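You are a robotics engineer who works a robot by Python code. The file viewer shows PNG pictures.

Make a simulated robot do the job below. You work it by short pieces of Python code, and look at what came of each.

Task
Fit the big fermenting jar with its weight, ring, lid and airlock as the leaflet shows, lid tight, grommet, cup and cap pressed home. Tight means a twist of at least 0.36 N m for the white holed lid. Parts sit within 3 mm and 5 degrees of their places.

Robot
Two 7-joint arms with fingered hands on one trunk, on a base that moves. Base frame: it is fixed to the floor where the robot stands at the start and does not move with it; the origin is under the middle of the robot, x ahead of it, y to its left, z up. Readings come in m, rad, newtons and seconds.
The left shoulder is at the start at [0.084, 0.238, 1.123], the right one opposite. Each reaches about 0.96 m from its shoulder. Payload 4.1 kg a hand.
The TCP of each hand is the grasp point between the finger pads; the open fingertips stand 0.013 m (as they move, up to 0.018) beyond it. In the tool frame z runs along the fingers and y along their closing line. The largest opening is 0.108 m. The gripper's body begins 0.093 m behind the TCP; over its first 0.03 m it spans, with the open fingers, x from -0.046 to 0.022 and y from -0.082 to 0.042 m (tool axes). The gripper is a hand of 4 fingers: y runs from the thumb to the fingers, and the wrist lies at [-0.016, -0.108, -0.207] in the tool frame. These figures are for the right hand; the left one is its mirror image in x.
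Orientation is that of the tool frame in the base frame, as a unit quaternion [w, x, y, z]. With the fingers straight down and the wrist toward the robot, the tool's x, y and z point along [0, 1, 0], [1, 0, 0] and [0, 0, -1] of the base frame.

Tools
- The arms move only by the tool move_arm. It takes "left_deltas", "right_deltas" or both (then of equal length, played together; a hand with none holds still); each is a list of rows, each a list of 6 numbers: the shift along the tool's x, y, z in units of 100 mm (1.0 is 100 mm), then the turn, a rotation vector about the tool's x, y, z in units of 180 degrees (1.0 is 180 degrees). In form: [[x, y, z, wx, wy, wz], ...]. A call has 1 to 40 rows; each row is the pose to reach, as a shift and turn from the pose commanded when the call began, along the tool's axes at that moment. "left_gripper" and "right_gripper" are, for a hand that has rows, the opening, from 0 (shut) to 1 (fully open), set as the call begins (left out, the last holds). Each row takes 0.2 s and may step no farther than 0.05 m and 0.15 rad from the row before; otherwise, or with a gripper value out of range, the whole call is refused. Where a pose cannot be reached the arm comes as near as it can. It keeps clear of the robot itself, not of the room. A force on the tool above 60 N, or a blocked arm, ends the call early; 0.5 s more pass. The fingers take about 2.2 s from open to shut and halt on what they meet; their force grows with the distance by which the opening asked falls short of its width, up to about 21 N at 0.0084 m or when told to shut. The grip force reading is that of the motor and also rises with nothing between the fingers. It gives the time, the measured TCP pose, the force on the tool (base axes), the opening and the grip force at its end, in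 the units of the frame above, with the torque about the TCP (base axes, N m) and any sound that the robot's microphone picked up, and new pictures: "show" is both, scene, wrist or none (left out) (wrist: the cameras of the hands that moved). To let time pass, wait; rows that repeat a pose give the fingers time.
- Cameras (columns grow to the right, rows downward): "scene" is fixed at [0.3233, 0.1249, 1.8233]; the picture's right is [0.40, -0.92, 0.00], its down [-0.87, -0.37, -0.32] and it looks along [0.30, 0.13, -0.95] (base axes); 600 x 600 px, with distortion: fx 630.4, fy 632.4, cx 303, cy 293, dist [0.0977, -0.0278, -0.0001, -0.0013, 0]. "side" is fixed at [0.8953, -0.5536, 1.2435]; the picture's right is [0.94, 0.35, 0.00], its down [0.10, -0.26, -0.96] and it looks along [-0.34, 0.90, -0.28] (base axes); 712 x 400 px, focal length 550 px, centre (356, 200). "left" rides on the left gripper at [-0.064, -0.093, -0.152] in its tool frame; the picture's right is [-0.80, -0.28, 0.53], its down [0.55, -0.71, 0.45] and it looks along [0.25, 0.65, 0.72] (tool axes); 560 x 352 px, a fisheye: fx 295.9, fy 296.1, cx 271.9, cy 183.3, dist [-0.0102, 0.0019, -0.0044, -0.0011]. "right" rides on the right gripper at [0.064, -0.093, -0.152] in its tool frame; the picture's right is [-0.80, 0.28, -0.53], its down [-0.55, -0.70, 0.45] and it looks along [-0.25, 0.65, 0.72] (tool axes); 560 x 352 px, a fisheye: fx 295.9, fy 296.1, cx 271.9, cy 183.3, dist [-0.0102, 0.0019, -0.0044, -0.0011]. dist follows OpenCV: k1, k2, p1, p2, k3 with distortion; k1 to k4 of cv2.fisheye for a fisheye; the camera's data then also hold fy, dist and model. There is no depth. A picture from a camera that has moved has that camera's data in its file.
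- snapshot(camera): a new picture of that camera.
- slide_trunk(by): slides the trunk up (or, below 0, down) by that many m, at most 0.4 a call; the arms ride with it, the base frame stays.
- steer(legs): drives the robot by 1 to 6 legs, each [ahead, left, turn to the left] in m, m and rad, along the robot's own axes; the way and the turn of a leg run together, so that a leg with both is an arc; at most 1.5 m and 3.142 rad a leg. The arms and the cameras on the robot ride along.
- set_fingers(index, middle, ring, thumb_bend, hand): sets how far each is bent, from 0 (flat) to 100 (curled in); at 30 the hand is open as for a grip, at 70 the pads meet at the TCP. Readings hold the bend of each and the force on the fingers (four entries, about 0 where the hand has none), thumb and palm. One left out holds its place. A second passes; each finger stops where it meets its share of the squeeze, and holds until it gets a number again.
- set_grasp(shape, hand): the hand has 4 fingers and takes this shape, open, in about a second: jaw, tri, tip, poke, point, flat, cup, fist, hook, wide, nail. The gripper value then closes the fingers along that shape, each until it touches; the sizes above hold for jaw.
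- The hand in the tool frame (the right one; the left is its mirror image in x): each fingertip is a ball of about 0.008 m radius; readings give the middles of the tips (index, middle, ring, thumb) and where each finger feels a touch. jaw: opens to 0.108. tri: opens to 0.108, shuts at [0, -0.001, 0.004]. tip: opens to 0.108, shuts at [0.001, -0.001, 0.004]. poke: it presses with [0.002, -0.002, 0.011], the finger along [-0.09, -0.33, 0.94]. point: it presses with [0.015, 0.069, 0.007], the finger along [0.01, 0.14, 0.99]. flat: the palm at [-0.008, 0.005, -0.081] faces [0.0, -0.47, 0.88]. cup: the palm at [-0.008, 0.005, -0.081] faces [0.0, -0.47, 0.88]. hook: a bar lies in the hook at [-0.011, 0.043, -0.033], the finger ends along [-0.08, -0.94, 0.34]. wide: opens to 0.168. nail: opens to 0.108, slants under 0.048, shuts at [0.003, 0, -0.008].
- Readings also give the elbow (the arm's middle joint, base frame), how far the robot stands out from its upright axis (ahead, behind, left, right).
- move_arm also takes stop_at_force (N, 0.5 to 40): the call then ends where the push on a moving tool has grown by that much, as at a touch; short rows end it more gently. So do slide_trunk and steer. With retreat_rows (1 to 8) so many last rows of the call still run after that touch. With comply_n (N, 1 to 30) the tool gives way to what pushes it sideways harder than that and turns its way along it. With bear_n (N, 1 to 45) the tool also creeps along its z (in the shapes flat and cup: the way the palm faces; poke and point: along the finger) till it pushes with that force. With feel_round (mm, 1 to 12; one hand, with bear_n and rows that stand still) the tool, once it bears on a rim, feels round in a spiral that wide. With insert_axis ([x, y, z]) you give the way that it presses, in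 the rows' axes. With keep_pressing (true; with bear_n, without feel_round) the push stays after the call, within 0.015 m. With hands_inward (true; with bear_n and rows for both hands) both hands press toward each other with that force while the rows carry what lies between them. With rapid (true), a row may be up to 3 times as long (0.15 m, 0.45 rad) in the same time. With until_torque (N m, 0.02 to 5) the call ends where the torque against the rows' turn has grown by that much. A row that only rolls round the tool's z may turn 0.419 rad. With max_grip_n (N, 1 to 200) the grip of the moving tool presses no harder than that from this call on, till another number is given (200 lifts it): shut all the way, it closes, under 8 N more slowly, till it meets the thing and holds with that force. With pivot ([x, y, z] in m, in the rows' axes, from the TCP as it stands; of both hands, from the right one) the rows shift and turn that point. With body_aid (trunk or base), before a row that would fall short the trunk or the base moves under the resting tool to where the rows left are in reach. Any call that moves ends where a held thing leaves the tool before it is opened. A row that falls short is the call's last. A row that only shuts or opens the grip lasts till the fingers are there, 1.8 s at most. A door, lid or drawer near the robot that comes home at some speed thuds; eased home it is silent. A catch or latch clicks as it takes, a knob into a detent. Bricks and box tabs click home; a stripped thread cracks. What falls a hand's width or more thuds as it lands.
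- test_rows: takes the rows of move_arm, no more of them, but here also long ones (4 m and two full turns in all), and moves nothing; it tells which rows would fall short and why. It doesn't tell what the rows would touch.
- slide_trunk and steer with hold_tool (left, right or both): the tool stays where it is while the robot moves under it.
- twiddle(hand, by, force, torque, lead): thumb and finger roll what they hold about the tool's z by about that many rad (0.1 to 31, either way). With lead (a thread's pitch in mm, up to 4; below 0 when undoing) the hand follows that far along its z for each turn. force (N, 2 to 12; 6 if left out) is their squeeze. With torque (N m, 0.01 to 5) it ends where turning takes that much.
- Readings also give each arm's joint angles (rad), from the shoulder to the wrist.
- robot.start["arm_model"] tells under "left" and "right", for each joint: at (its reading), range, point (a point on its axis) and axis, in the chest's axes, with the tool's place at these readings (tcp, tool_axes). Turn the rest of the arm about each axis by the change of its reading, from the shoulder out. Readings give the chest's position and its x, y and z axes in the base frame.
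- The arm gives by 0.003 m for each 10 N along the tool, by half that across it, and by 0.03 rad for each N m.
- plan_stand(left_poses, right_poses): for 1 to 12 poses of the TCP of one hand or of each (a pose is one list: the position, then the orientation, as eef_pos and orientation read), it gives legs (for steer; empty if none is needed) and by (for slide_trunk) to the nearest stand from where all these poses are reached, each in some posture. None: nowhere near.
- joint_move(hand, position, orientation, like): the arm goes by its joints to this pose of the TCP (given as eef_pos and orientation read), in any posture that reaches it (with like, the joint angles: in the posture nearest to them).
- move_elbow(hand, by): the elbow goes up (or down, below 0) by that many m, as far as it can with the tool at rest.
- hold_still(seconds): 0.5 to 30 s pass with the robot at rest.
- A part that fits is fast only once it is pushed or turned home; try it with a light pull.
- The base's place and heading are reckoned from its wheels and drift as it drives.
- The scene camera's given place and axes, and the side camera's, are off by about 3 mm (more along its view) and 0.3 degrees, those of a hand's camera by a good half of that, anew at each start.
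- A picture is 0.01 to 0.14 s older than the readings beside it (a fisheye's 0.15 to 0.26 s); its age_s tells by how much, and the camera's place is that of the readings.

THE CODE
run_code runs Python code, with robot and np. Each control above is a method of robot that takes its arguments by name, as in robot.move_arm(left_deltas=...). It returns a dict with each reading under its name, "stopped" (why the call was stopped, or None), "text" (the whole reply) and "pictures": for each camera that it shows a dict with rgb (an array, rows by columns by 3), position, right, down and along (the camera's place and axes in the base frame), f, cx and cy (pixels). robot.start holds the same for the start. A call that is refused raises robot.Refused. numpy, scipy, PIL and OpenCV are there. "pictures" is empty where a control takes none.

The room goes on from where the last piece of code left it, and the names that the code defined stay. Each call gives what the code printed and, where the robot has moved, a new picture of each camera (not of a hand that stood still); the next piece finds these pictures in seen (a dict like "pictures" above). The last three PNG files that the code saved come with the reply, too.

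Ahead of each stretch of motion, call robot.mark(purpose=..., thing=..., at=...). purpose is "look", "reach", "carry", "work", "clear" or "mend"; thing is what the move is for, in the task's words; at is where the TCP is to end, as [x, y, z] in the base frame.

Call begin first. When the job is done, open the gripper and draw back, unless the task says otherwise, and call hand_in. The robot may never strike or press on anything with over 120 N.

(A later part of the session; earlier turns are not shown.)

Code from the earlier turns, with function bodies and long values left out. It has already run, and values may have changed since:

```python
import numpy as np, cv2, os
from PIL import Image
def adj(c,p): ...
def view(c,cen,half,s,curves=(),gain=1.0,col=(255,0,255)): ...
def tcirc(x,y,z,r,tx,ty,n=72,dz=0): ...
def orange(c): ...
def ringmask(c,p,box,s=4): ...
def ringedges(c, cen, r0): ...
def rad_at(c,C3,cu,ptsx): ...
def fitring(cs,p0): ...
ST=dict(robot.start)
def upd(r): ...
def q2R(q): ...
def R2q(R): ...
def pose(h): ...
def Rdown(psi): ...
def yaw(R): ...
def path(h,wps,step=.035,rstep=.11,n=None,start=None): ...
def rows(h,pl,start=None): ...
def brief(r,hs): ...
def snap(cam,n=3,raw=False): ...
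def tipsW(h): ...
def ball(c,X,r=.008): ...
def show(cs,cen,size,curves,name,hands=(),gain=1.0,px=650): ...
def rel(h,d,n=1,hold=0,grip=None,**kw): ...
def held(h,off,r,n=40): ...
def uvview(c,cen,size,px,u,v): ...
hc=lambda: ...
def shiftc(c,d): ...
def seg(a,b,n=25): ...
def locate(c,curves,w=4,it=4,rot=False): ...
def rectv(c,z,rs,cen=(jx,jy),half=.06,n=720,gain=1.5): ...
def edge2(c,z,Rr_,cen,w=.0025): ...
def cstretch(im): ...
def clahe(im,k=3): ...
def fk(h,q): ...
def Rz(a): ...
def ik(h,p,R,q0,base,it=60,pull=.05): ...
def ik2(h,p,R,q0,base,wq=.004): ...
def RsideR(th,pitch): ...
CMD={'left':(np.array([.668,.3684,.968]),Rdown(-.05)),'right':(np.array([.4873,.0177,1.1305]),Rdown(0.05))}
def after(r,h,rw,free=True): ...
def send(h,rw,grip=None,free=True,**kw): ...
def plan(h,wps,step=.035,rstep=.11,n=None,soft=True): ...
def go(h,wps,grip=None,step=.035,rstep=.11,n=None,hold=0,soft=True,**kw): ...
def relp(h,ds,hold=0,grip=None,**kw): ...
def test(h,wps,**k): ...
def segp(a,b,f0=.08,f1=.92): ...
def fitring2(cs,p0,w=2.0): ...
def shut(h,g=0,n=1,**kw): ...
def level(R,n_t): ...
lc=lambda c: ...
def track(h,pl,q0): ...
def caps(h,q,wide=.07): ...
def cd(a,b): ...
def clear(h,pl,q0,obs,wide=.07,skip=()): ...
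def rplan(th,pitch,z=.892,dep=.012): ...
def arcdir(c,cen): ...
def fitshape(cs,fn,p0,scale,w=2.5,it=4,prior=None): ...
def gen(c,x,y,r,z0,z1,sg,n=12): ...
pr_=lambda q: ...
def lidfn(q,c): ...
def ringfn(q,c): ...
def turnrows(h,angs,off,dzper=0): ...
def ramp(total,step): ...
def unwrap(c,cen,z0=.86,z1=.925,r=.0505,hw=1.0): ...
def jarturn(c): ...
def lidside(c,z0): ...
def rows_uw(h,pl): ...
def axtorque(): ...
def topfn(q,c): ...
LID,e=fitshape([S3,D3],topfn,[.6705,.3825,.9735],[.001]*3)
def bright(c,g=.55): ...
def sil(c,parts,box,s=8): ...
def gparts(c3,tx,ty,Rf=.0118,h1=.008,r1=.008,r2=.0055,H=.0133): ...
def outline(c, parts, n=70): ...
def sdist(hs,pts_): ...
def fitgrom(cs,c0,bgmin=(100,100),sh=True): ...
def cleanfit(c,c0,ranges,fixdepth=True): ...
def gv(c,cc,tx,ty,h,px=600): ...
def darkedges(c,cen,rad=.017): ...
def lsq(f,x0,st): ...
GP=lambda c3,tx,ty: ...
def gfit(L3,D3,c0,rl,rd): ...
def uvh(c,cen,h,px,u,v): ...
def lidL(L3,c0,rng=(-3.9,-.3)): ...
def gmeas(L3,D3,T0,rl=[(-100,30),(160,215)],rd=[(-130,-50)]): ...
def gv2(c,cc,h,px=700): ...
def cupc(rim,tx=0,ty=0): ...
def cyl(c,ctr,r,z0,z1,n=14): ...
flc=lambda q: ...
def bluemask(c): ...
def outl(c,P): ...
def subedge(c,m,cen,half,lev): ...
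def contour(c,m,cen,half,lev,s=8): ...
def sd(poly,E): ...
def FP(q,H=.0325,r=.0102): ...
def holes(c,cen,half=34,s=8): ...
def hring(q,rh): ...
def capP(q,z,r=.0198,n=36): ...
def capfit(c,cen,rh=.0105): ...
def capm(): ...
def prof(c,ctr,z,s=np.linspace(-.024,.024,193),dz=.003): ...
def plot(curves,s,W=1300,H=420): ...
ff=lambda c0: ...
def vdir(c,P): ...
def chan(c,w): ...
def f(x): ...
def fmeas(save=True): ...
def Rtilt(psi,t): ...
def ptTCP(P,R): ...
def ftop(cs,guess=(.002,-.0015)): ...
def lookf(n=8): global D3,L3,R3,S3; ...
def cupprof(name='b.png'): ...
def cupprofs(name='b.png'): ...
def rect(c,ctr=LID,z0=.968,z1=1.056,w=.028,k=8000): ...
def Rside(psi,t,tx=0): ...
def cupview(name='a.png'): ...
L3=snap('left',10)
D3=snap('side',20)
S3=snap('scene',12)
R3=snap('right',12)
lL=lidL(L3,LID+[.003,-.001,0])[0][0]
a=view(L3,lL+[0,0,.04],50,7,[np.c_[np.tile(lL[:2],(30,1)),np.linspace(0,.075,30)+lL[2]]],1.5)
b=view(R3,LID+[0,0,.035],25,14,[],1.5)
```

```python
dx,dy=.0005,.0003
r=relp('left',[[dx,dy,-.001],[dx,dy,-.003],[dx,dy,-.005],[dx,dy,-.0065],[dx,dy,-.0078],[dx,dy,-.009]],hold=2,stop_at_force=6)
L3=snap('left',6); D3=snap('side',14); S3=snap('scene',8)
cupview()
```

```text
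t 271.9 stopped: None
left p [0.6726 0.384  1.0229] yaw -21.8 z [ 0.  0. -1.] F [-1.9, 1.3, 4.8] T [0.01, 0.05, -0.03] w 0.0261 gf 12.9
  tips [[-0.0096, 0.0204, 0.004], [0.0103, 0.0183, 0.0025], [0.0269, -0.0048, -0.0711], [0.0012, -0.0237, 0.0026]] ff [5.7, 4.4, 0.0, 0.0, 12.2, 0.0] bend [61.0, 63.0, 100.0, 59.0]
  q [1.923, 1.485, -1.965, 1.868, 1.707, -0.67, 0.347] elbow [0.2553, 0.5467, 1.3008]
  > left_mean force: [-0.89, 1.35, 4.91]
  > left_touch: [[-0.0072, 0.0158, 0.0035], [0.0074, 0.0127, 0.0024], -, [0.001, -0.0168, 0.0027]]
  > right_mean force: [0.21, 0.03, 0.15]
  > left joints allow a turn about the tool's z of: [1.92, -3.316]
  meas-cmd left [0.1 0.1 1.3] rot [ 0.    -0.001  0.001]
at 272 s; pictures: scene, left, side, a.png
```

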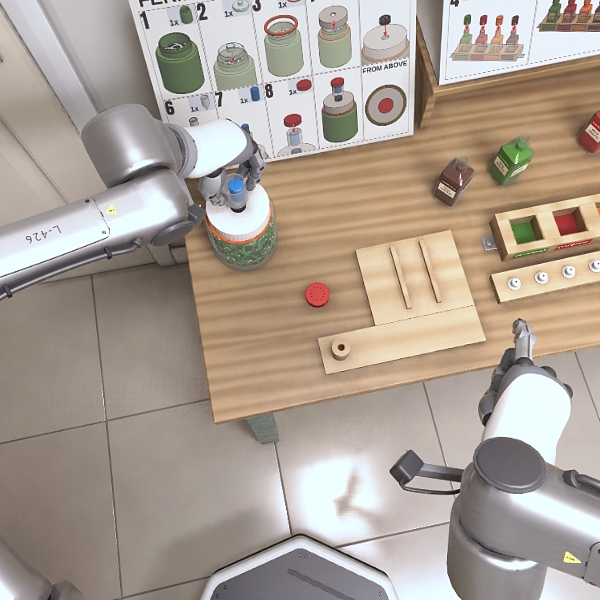

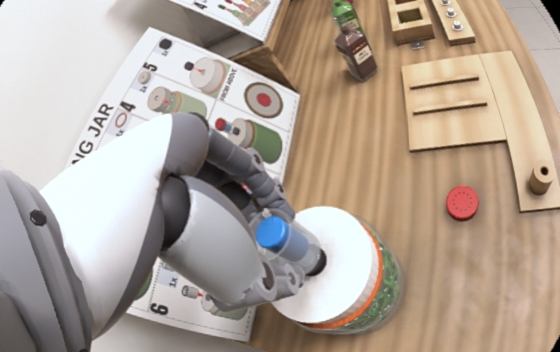

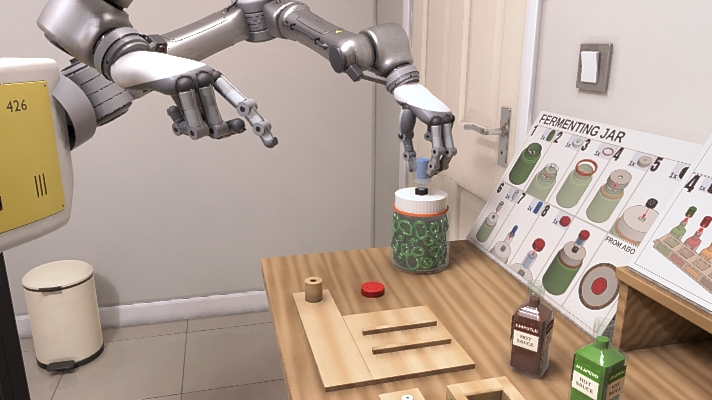

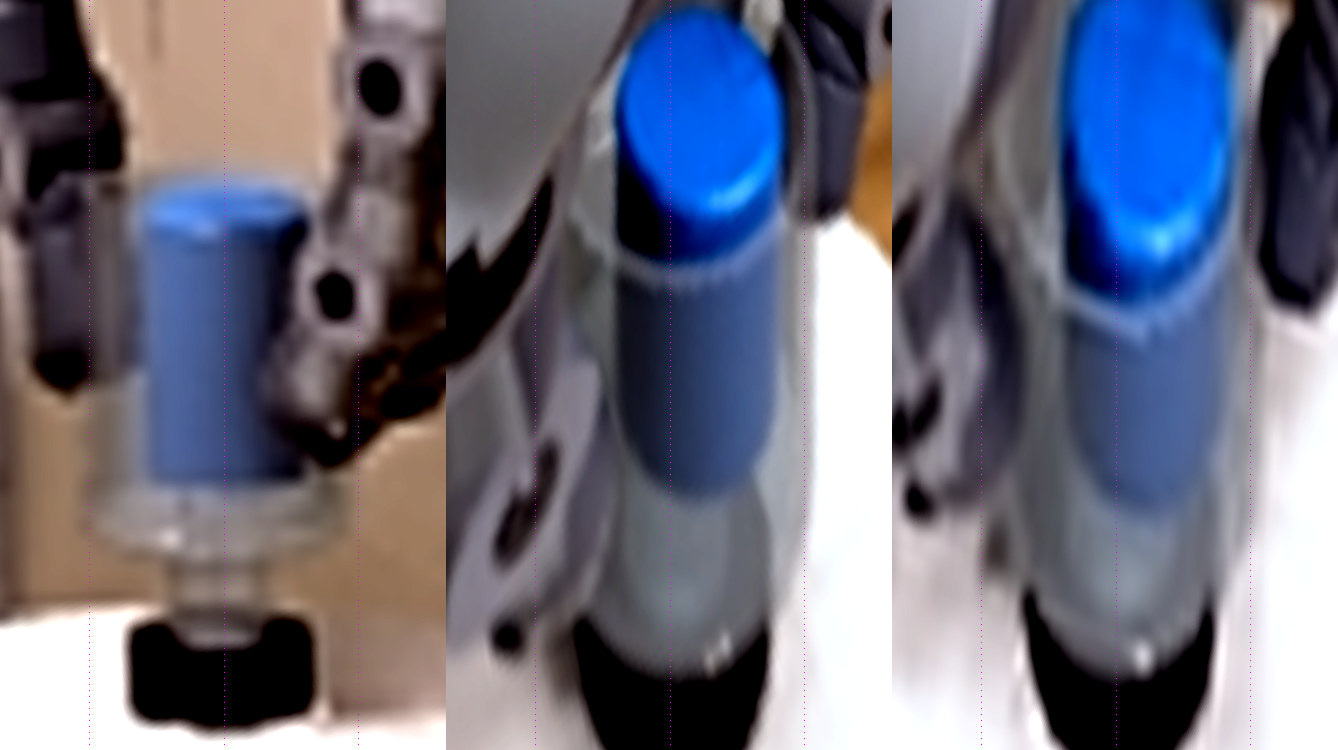

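```python
r=relp('left',[[-.0002,.0002,-.0013],[-.0003,.0003,-.0026],[-.0004,.0004,-.004]],hold=2,grip=0,max_grip_n=16)
```

```text
t 273.4 stopped: None
left p [0.6722 0.3843 1.0225] yaw -22.0 z [ 0.003 -0.001 -1.   ] F [1.3, 1.7, 7.6] T [0.04, 0.01, -0.01] w 0.0259 gf 15.6
  tips [[-0.0096, 0.0204, 0.004], [0.0096, 0.0192, 0.0047], [0.0269, -0.0048, -0.0711], [0.0008, -0.0219, 0.0035]] ff [8.4, 7.1, 0.1, 0.0, 14.9, 0.0] bend [61.0, 63.0, 100.0, 60.0]
  q [1.922, 1.487, -1.965, 1.869, 1.702, -0.667, 0.349] elbow [0.2545, 0.5464, 1.2996]
  > left_mean force: [0.21, 0.8, 8.24]
  > left_touch: [[-0.0062, 0.0161, 0.0038], [0.0071, 0.0136, 0.0044], -, [0.0012, -0.0167, 0.0031]]
  > right_mean force: [0.0, -0.1, -0.35]
  > left joints allow a turn about the tool's z of: [2.094, -3.316]
  meas-cmd left [ 0.1 -0.1  4.6] rot [-0.001 -0.003 -0.003]
at 273 s; pictures: scene, side
```

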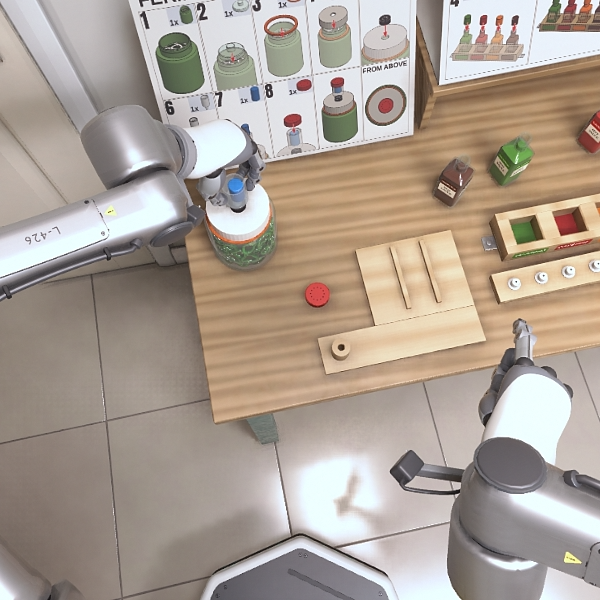

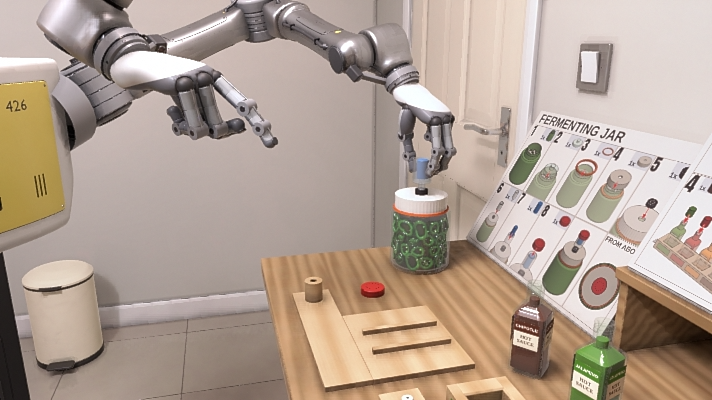

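```python
r=relp('left',[[-.0001,0,-.002],[-.0002,0,-.004],[-.0003,0,-.006],[-.0004,0,-.008]],hold=2,grip=0,max_grip_n=20)
L3=snap('left',6); D3=snap('side',14); S3=snap('scene',8)
cupview()
```

```text
t 275.1 stopped: None
left p [0.6723 0.3828 1.0208] yaw -22.0 z [ 0.006 -0.001 -1.   ] F [-0.4, 3.1, 21.1] T [0.02, 0.04, 0.0] w 0.0264 gf 19.8
  tips [[-0.0096, 0.0204, 0.004], [0.0097, 0.0166, 0.0026], [0.0269, -0.0048, -0.0711], [0.0004, -0.0228, 0.0017]] ff [10.1, 10.3, 0.1, 0.1, 21.7, 0.0] bend [62.0, 64.0, 100.0, 58.0]
  q [1.911, 1.485, -1.962, 1.868, 1.693, -0.658, 0.353] elbow [0.2552, 0.5473, 1.2976]
  > left_mean force: [-0.26, 2.98, 21.29]
  > left_touch: [[-0.0067, 0.0168, 0.0043], [0.0083, 0.0127, 0.0027], -, [0.0009, -0.0168, 0.0017]]
  > right_mean force: [0.11, 0.01, 0.15]
  > left joints allow a turn about the tool's z of: [2.094, -3.316]
  meas-cmd left [ 0.6 -1.5  9.7] rot [-0.001 -0.005 -0.003]
at 275 s; pictures: scene, side, a.png
```

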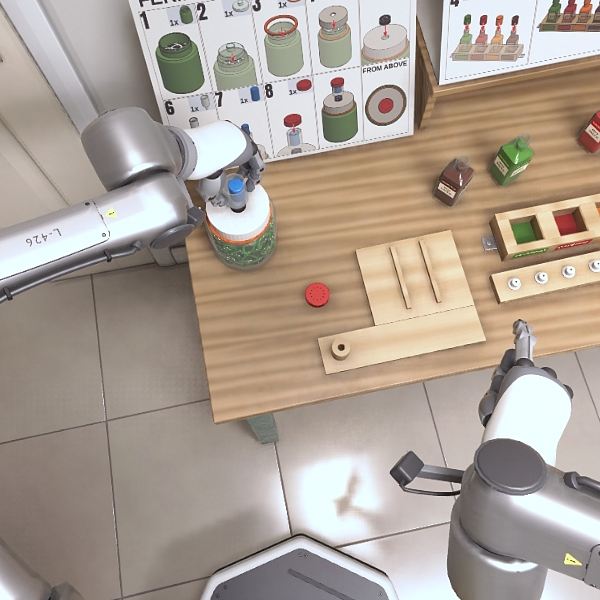

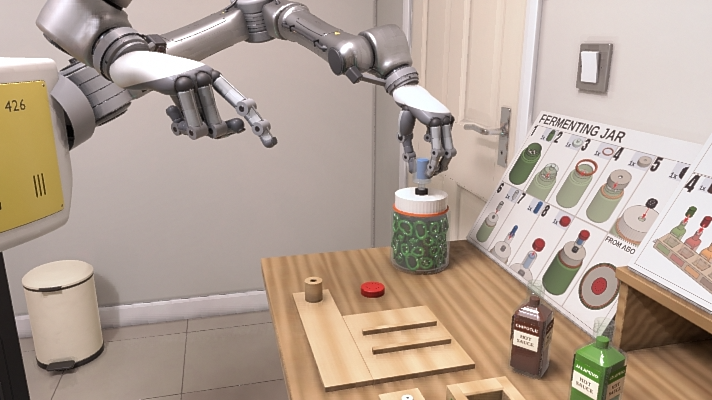

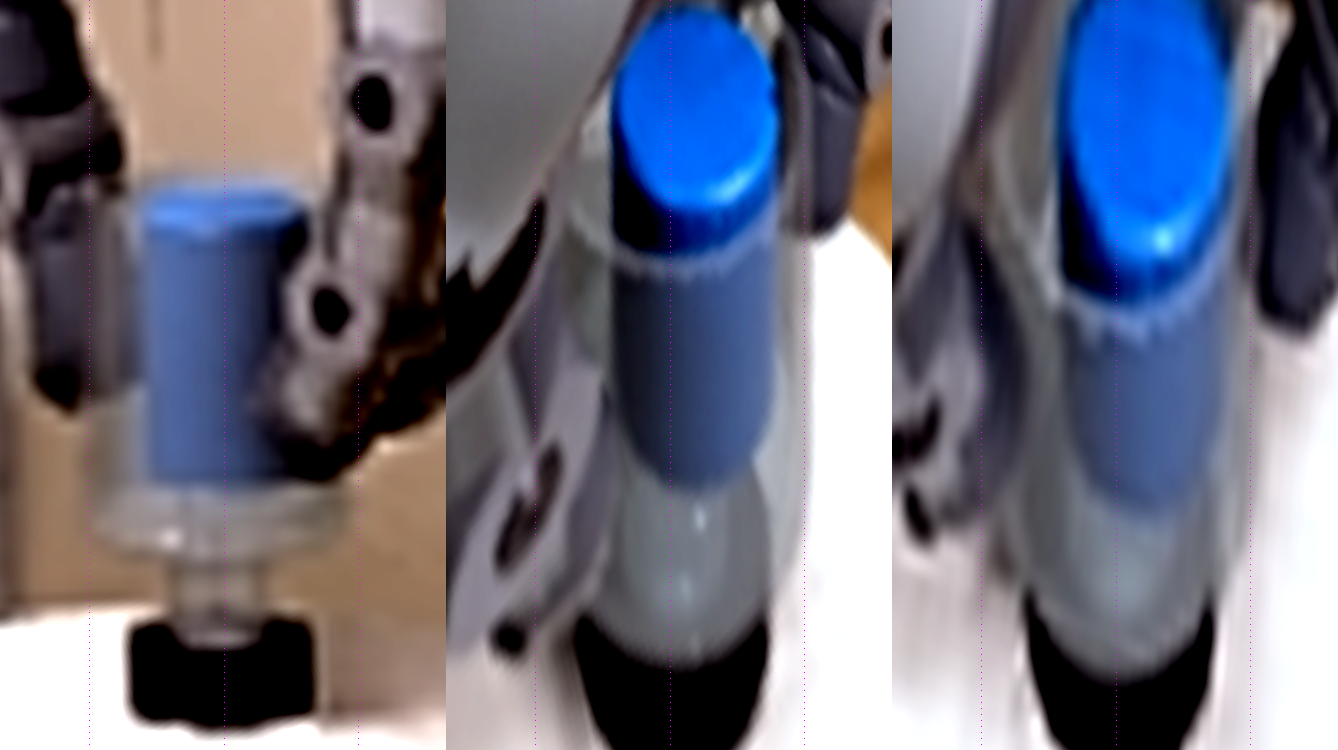

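```python
r=relp('left',[[.0001,0,.003],[.0002,0,.006],[.0004,-.0001,.009],[.0005,-.0002,.012],[.0005,-.0002,.014],[.0005,-.0002,.0155]],hold=2)
L3=snap('left',6); D3=snap('side',14); S3=snap('scene',8)
cupview()
```

```text
t 277.2 stopped: None
left p [0.6731 0.3834 1.0254] yaw -21.9 z [-0.002 -0.001 -1.   ] F [0.4, -0.4, 0.6] T [0.0, -0.01, -0.02] w 0.0261 gf 14.1
  tips [[-0.01, 0.0213, 0.0041], [0.0101, 0.0185, 0.0036], [0.0269, -0.0048, -0.0711], [0.0012, -0.0222, 0.0036]] ff [6.4, 6.5, 0.0, 0.0, 12.4, 0.0] bend [60.0, 62.0, 100.0, 59.0]
  q [1.943, 1.485, -1.981, 1.866, 1.719, -0.67, 0.34] elbow [0.2542, 0.5437, 1.3026]
  > left_mean force: [-0.08, -0.19, -0.23]
  > left_touch: [[-0.009, 0.0163, 0.0045], [0.007, 0.0137, 0.0044], -, [0.0003, -0.0162, 0.0027]]
  > right_mean force: [-0.03, -0.17, -0.07]
  > left joints allow a turn about the tool's z of: [1.92, -3.316]
  meas-cmd left [ 0.7 -0.4 -3.6] rot [-0.001  0.003  0.001]
at 277 s; pictures: scene, left, side, a.png
```

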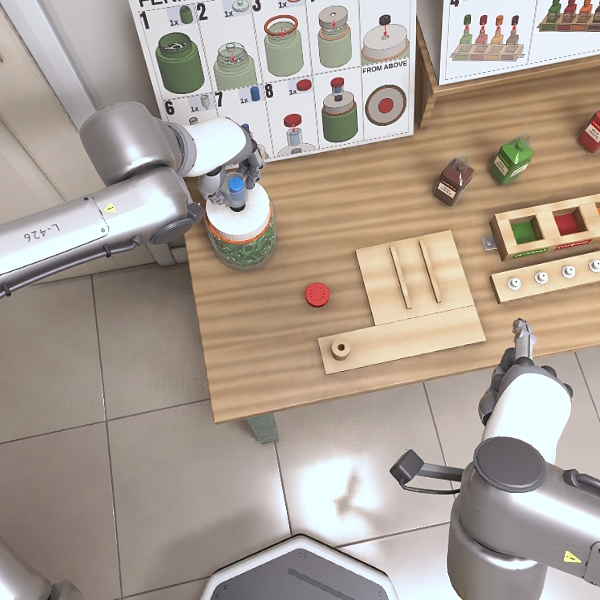

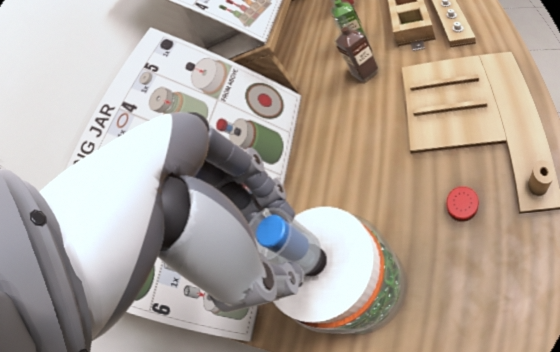

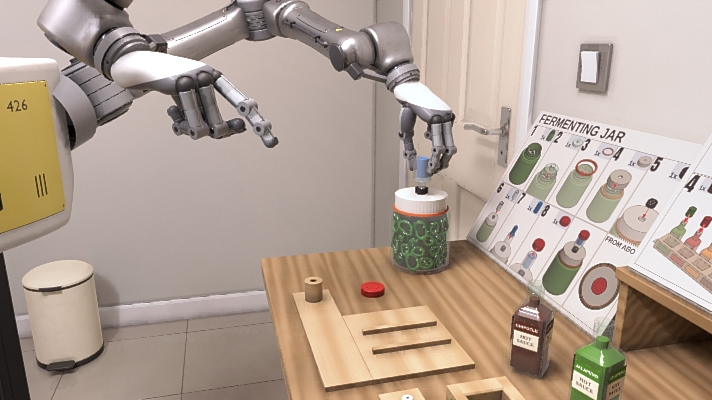

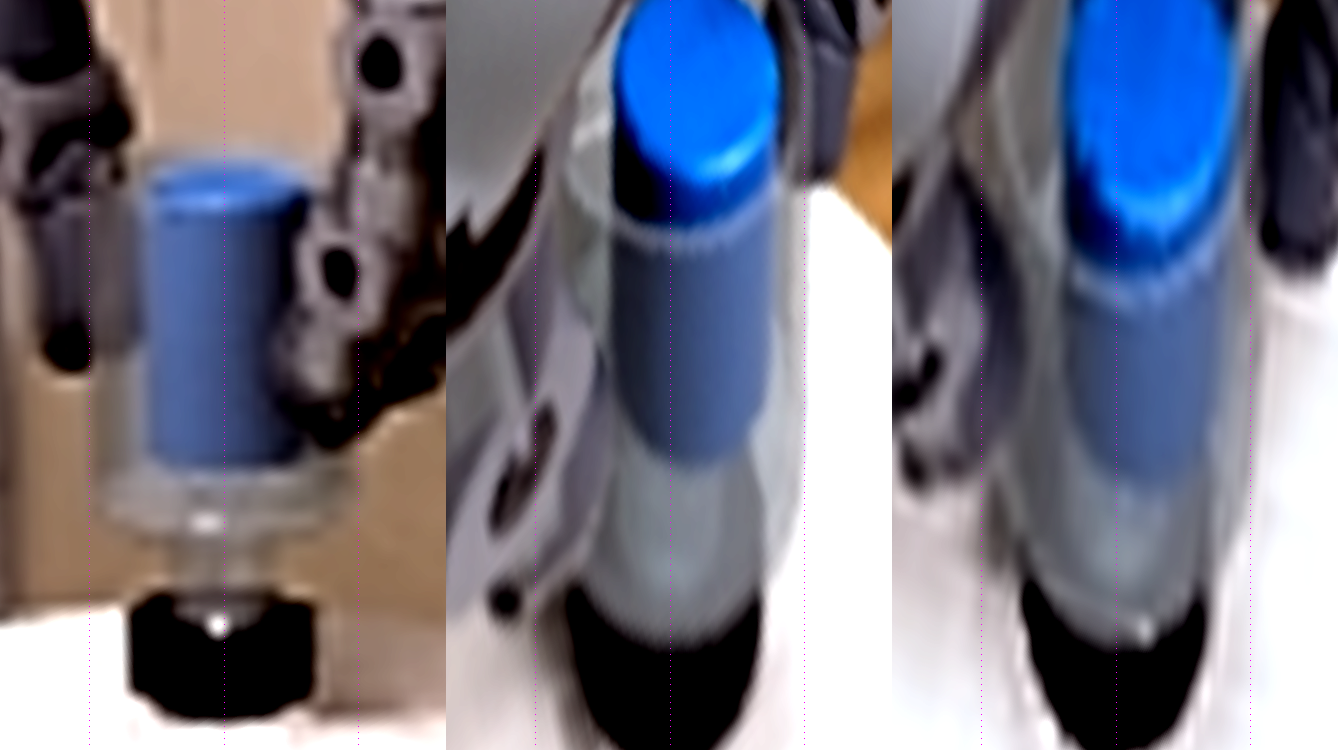

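```python
zs=[.002,.007,.016,.028,.04,.048,.051,.051,.048,.04,.029,.018,.01,.006,.004]
r=relp('left',[[-.0006*k/14,.0001,z] for k,z in enumerate(zs)],hold=2,grip=0,max_grip_n=16)
L3=snap('left',8); D3=snap('side',16); S3=snap('scene',8)
cupview()
```

```text
t 280.8 stopped: None
left p [0.672  0.3831 1.0294] yaw -21.9 z [-0.003  0.001 -1.   ] F [0.0, 0.1, 0.2] T [0.02, 0.01, -0.01] w 0.0257 gf 11.8
  tips [[-0.01, 0.0213, 0.0041], [0.0094, 0.0182, 0.0047], [0.0269, -0.0048, -0.0711], [0.0012, -0.0222, 0.0036]] ff [5.3, 5.4, 0.0, 0.0, 10.2, 0.0] bend [60.0, 63.0, 100.0, 59.0]
  q [1.946, 1.491, -1.972, 1.869, 1.723, -0.682, 0.34] elbow [0.2541, 0.5439, 1.3022]
  > left_mean force: [-0.11, -0.56, -0.61]
  > left_touch: [[-0.0083, 0.0159, 0.0046], [0.0068, 0.0132, 0.0044], -, [0.001, -0.0169, 0.0033]]
  > right_mean force: [-0.23, -0.19, 0.06]
  > left joints allow a turn about the tool's z of: [1.92, -3.316]
  meas-cmd left [ 0.1 -0.7 -2.7] rot [ 0.001  0.004 -0.   ]
at 281 s; pictures: scene, left, side, a.png
```

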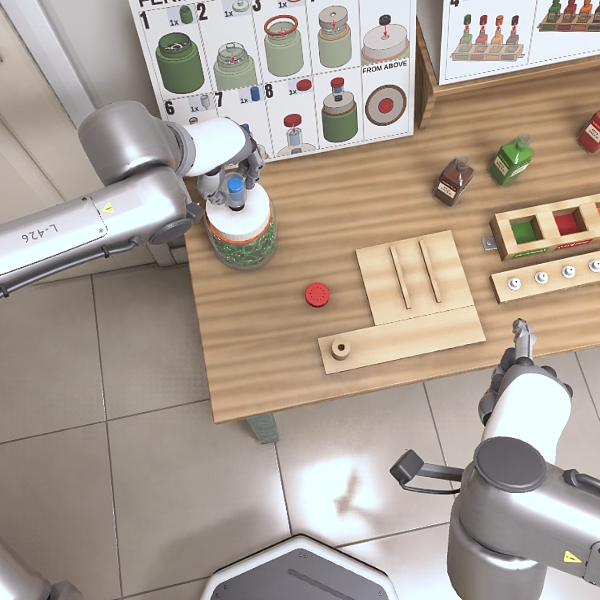

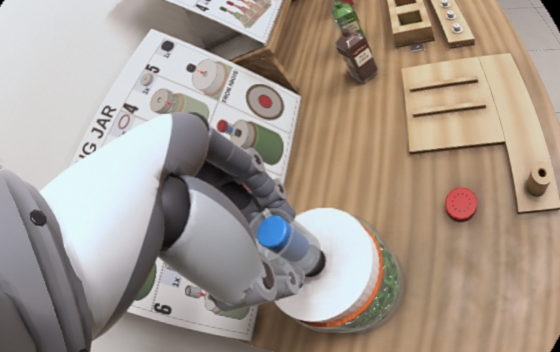

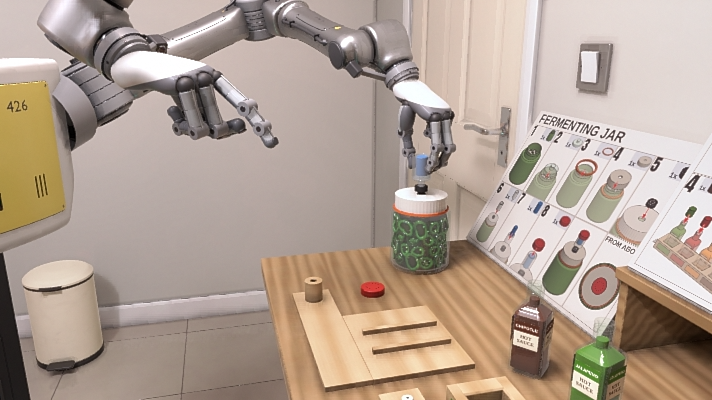

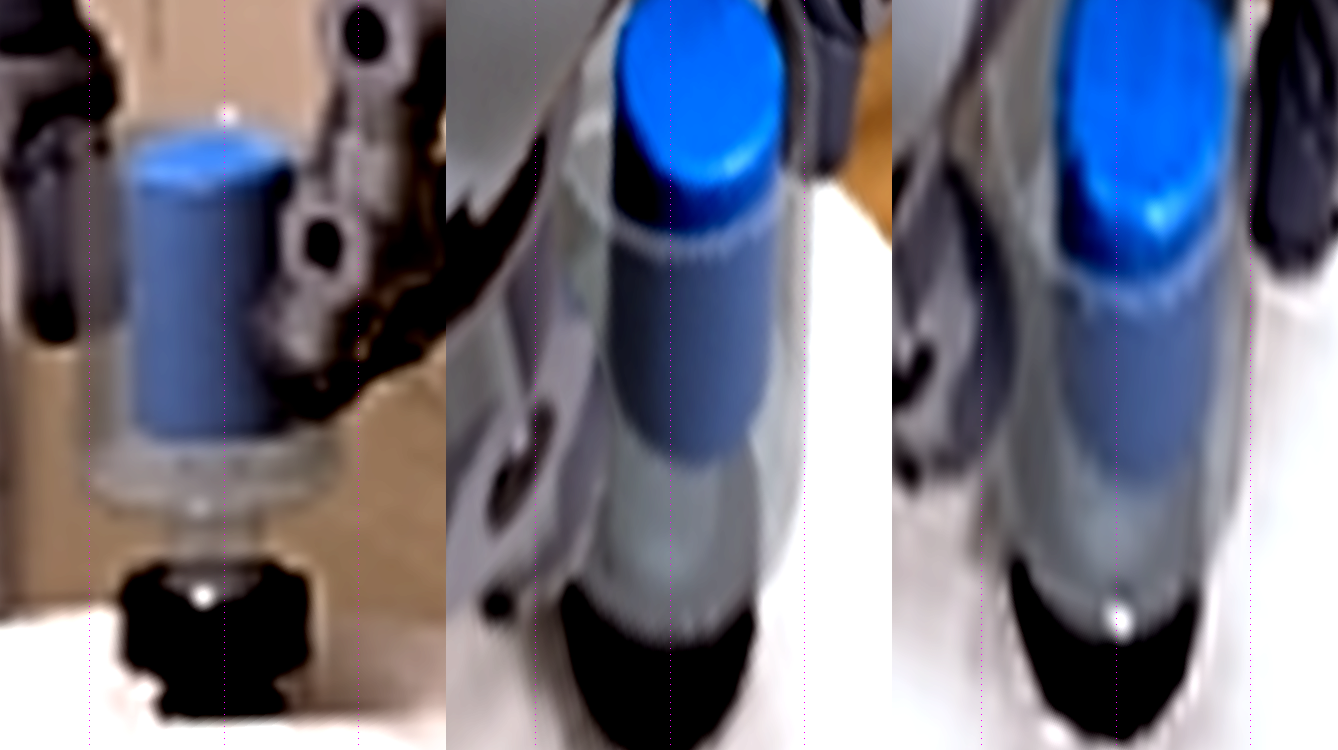

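```python
dx,dy=.001,-.0004
r=relp('left',[[dx,dy,-.001],[dx,dy,-.003],[dx,dy,-.005],[dx,dy,-.007],[dx-.0002,dy+.0003,-.009],[dx-.0004,dy+.0006,-.011],[dx-.0005,dy+.0008,-.0125]],hold=2)
L3=snap('left',6); D3=snap('side',14); S3=snap('scene',8)
cupview()
```

```text
t 282.7 stopped: None
left p [0.6727 0.3848 1.023 ] yaw -22.0 z [ 0.  0. -1.] F [0.8, 2.9, 10.8] T [0.02, 0.04, -0.05] w 0.0264 gf 16.2
  tips [[-0.0089, 0.0201, 0.0043], [0.0101, 0.0179, 0.0036], [0.0269, -0.0048, -0.0711], [0.0012, -0.0222, 0.0036]] ff [7.8, 7.5, 0.0, 0.1, 15.1, 0.0] bend [61.0, 63.0, 100.0, 59.0]
  q [1.927, 1.485, -1.974, 1.869, 1.702, -0.663, 0.349] elbow [0.2548, 0.5436, 1.3015]
  > left_mean force: [0.2, 2.26, 9.15]
  > left_touch: [[-0.0071, 0.0157, 0.0038], [0.0079, 0.0136, 0.0027], -, [0.0009, -0.0175, 0.0025]]
  > right_mean force: [0.03, 0.1, -0.37]
  > left joints allow a turn about the tool's z of: [2.094, -3.316]
  meas-cmd left [0.2 0.8 4.1] rot [ 0.    -0.    -0.002]
at 283 s; pictures: scene, left, side, a.png
```

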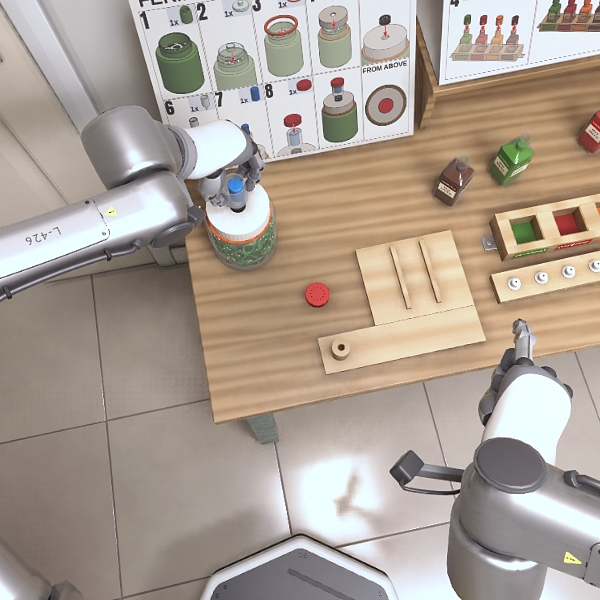

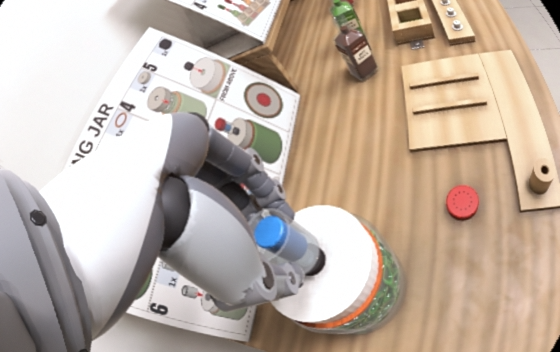

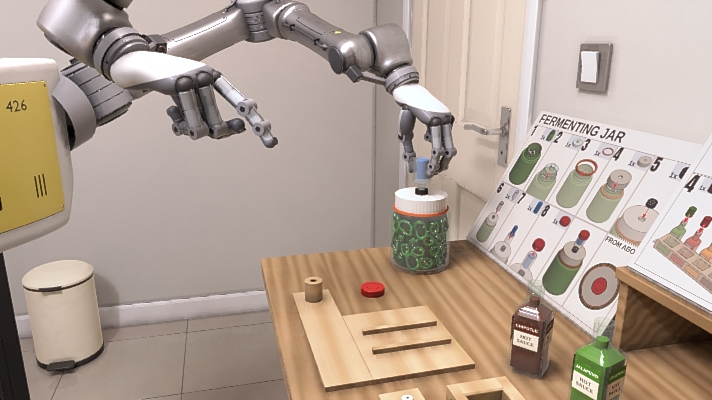

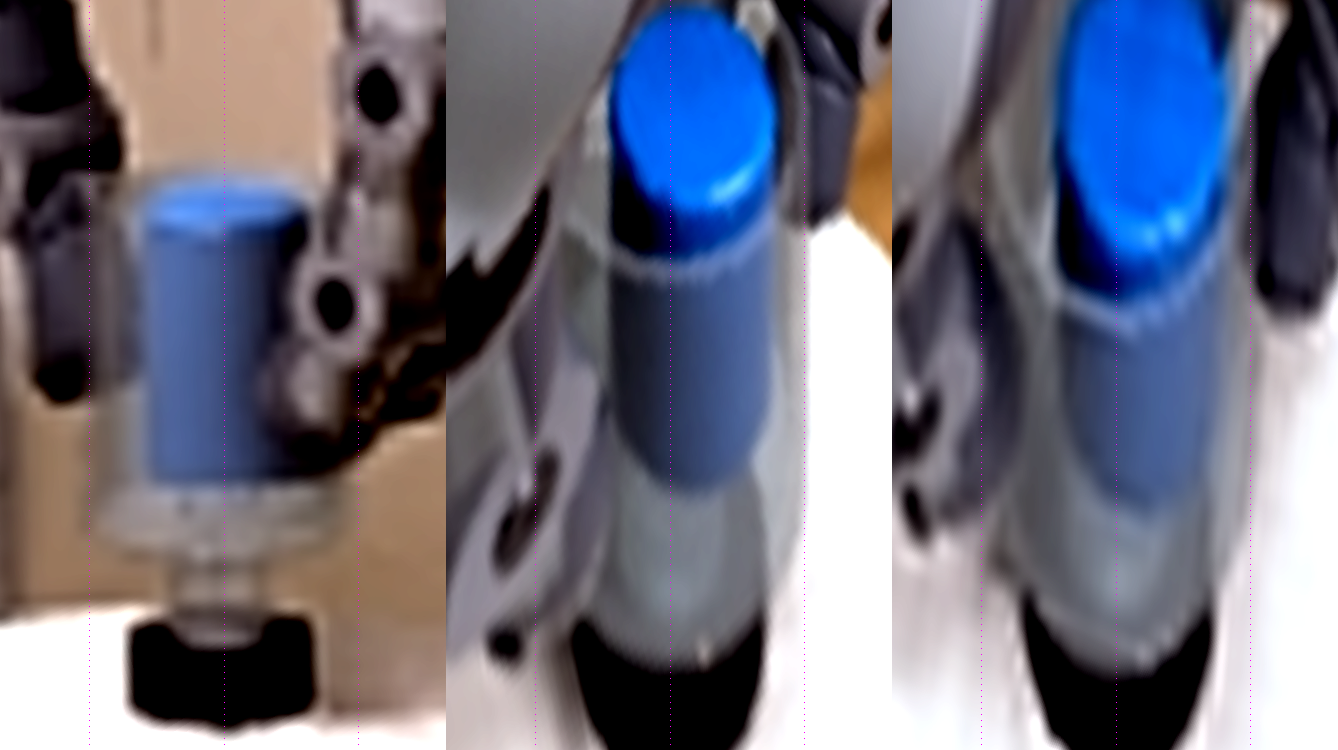

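```python
r=relp('left',[[-.0001,.0005,-.002],[-.0002,.0008,-.004],[-.0003,.001,-.006],[-.0004,.0011,-.008],[-.0004,.0012,-.010]],hold=3,grip=0,max_grip_n=21)
L3=snap('left',6); D3=snap('side',14); S3=snap('scene',8)
cupview()
```

```text
t 284.8 stopped: None
left p [0.6721 0.3841 1.0201] yaw -22.0 z [ 0.01  -0.001 -1.   ] F [-1.9, 1.9, 26.2] T [0.01, 0.06, 0.01] w 0.0268 gf 21.2
  tips [[-0.0096, 0.0198, 0.0038], [0.0105, 0.0178, 0.0026], [0.0269, -0.0048, -0.0711], [0.0009, -0.0218, 0.0019]] ff [11.2, 11.1, 0.1, 0.0, 24.3, 0.0] bend [62.0, 64.0, 100.0, 58.0]
  q [1.913, 1.484, -1.97, 1.866, 1.696, -0.649, 0.347] elbow [0.2584, 0.5452, 1.2976]
  > left_mean force: [-2.18, 1.25, 25.55]
  > left_touch: [[-0.0066, 0.0164, 0.0031], [0.008, 0.0131, 0.0028], -, [0.001, -0.0167, 0.0018]]
  > right_mean force: [0.02, -0.17, -0.17]
  > left joints allow a turn about the tool's z of: [2.094, -3.316]
  meas-cmd left [-0.  -1.3 10.2] rot [-0.    -0.01  -0.002]
at 285 s; pictures: scene, side, a.png
```

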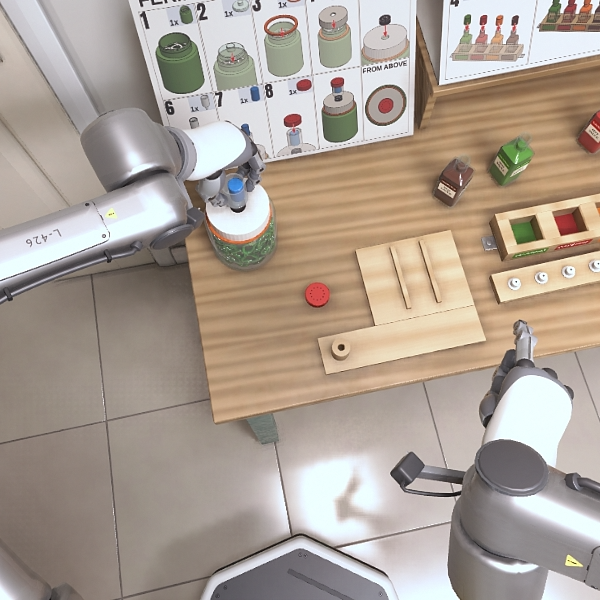

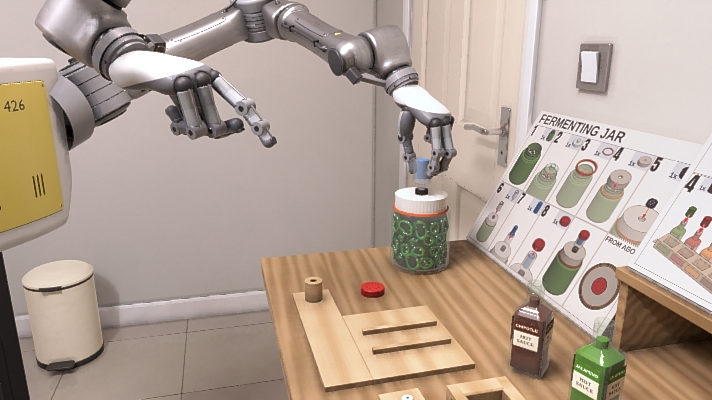

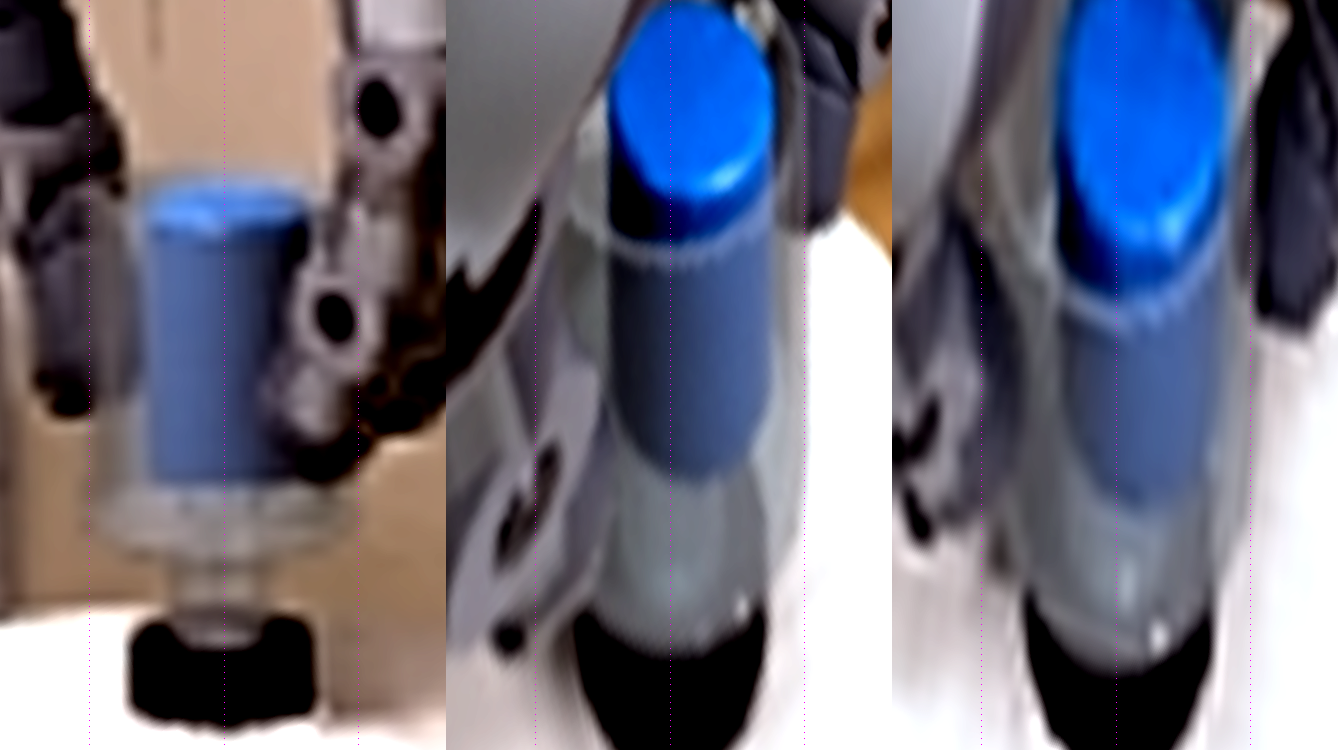

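```python
r=relp('left',[[.0001,0,.003],[.0002,0,.006],[.0004,-.0002,.009],[.0005,-.0004,.012],[.0005,-.0005,.0145],[.0005,-.0005,.016]],hold=2,grip=0,max_grip_n=16)
L3=snap('left',6); D3=snap('side',14); S3=snap('scene',8)
cupview()
```

```text
t 286.9 stopped: None
left p [0.6725 0.3851 1.023 ] yaw -21.9 z [-0.002 -0.001 -1.   ] F [0.2, 0.0, -0.1] T [0.01, 0.0, -0.01] w 0.0263 gf 10.9
  tips [[-0.0101, 0.0214, 0.004], [0.0093, 0.0194, 0.004], [0.0269, -0.0048, -0.0711], [0.001, -0.0216, 0.0027]] ff [5.7, 6.0, 0.1, 0.1, 10.4, 0.1] bend [60.0, 62.0, 100.0, 59.0]
  q [1.92, 1.487, -1.958, 1.864, 1.71, -0.675, 0.342] elbow [0.2539, 0.5445, 1.2986]
  > left_mean force: [-0.18, 0.21, -0.18]
  > left_touch: [[-0.0082, 0.0163, 0.0038], [0.0064, 0.0135, 0.0035], -, [0.0, -0.0159, 0.0026]]
  > right_mean force: [0.15, -0.14, 0.11]
  > left joints allow a turn about the tool's z of: [1.92, -3.316]
  meas-cmd left [-0.1  0.5 -5.5] rot [-0.001  0.004  0.002]
at 287 s; pictures: scene, side, a.png
```

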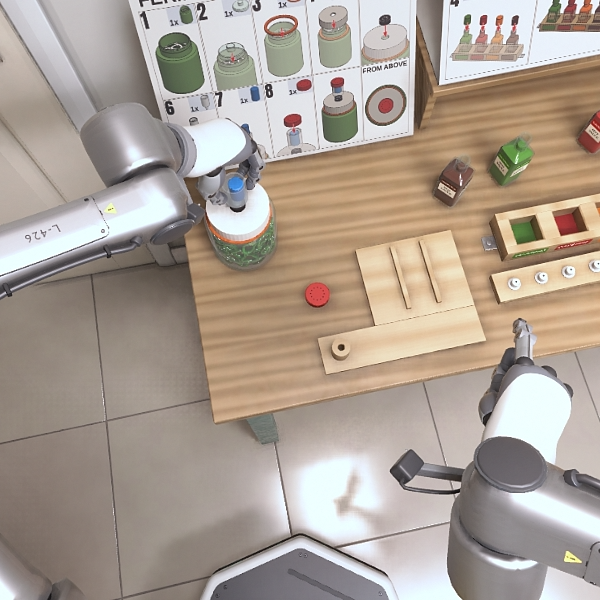

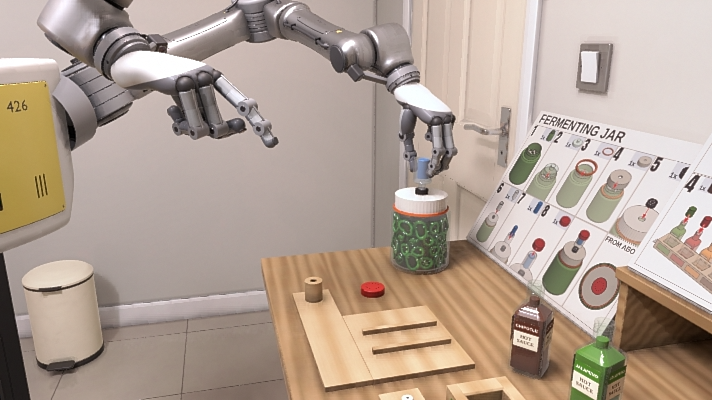

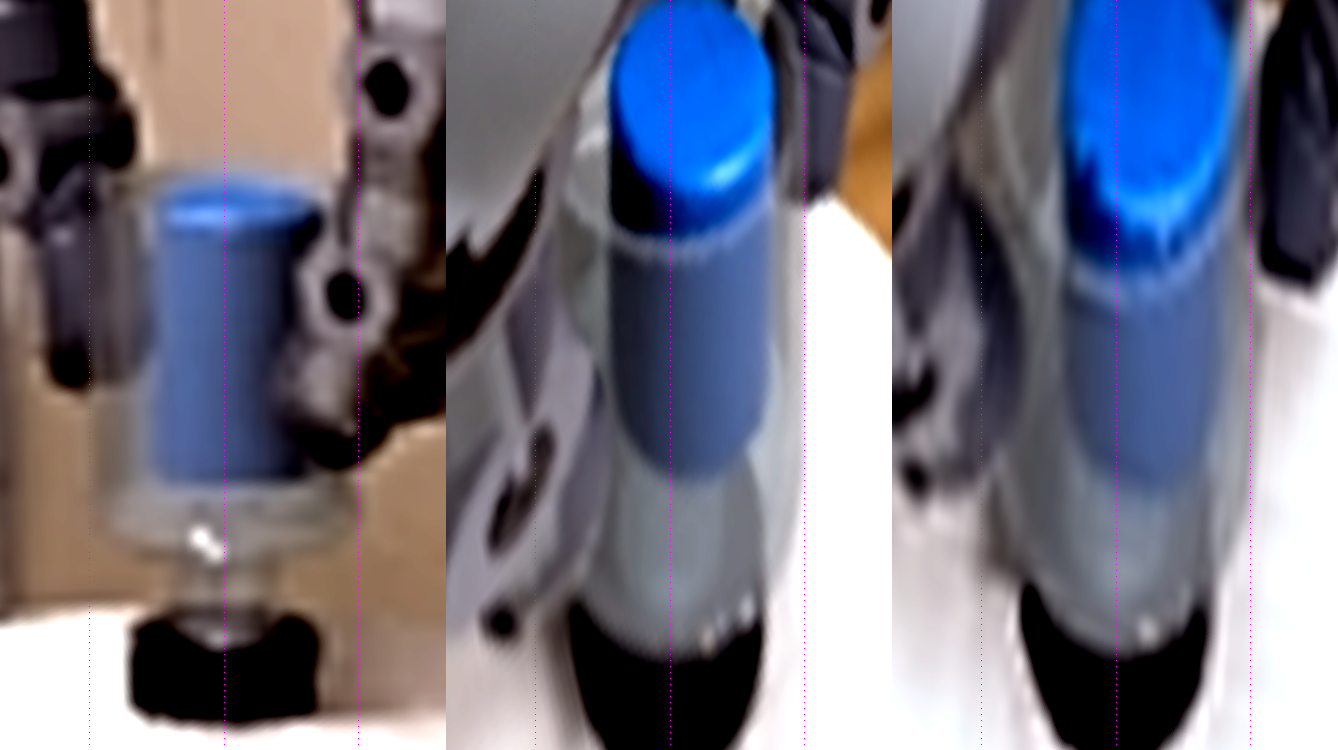

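```python
CMD['left']=(np.array([.6725,.3848,1.0232]),Rdown(-22))
obs={'jar':(np.array([.671,.384,.86]),np.array([.671,.384,.925]),.056),'cup':(np.array([.671,.384,.99]),np.array([.671,.384,1.025]),.018)}
nl=np.array([np.cos(np.radians(35)),np.sin(np.radians(35)),0])
for psi,t in ((13,-55),(0,-55),(-10,-55),(0,-65)):
    Rg=Rside(psi,t); hz=Rg[:,2]*[1,1,0]; hz/=np.linalg.norm(hz)
    G=LID+[0,0,.013]-hz*.006
    wp=[([.6725,.3848,1.066],Rdown(-22)),(G-hz*.045+[0,0,.06],Rside((psi-22)/2,t*.6)),(G-hz*.05+[0,0,.025],Rg),(G-hz*.03+[0,0,.003],Rg),(G,Rg)]
    print('---',psi,t); test('left',wp)
    tr=clear('left',path('left',wp,start=CMD['left']),ST['left_joint angles'],obs,wide=.05,skip=('fing','thumb'))
    print('wrist',(G+Rg@[.016,-.108,-.207]).round(3),'cam',(G+Rg@[-.064,-.093,-.152]).round(3))
```

```text
--- 13 -55
every row is in reach
left fingertips at the last pose, as now bent (base frame): [[0.692, 0.386, 0.992], [0.688, 0.397, 0.977], [0.648, 0.461, 1.005], [0.648, 0.384, 0.984]]
 q end [ 1.57  1.61 -1.78  1.76  2.73 -0.26  0.18] err 0.0 {'jar': (np.float64(0.039), 'palm', 15), 'cup': (np.float64(0.029), 'palm', 15), 'table': (np.float64(0.149), 'palm', 15)}
wrist [0.524 0.54  1.093] cam [0.559 0.454 1.127]
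--- 0 -55
every row is in reach
left fingertips at the last pose, as now bent (base frame): [[0.692, 0.382, 0.992], [0.69, 0.393, 0.977], [0.666, 0.464, 1.005], [0.649, 0.389, 0.984]]
 q end [ 1.32  1.54 -1.45  1.54  2.8  -0.61 -0.04] err 0.0 {'jar': (np.float64(0.039), 'palm', 14), 'cup': (np.float64(0.029), 'palm', 14), 'table': (np.float64(0.149), 'palm', 14)}
wrist [0.563 0.569 1.093] cam [0.578 0.478 1.127]
--- -10 -55
every row is in reach
left fingertips at the last pose, as now bent (base frame): [[0.691, 0.378, 0.992], [0.691, 0.389, 0.977], [0.68, 0.464, 1.005], [0.65, 0.393, 0.984]]
 q end [ 1.25  1.45 -1.32  1.35  2.8  -0.87 -0.14] err 0.0 {'jar': (np.float64(0.039), 'palm', 13), 'cup': (np.float64(0.029), 'palm', 13), 'table': (np.float64(0.149), 'palm', 13)}
wrist [0.596 0.585 1.093] cam [0.595 0.492 1.127]
--- 0 -65
every row is in reach
left fingertips at the last pose, as now bent (base frame): [[0.692, 0.383, 0.994], [0.69, 0.391, 0.977], [0.666, 0.466, 0.992], [0.649, 0.388, 0.984]]
 q end [ 0.98  1.49 -1.04  1.47  2.83 -0.7  -0.03] err 0.0 {'jar': (np.float64(0.033), 'palm', 15), 'cup': (np.float64(0.035), 'palm', 15), 'table': (np.float64(0.134), 'palm', 15)}
wrist [0.563 0.584 1.06 ] cam [0.578 0.501 1.109]
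at 287 s; pictures: scene, side
```

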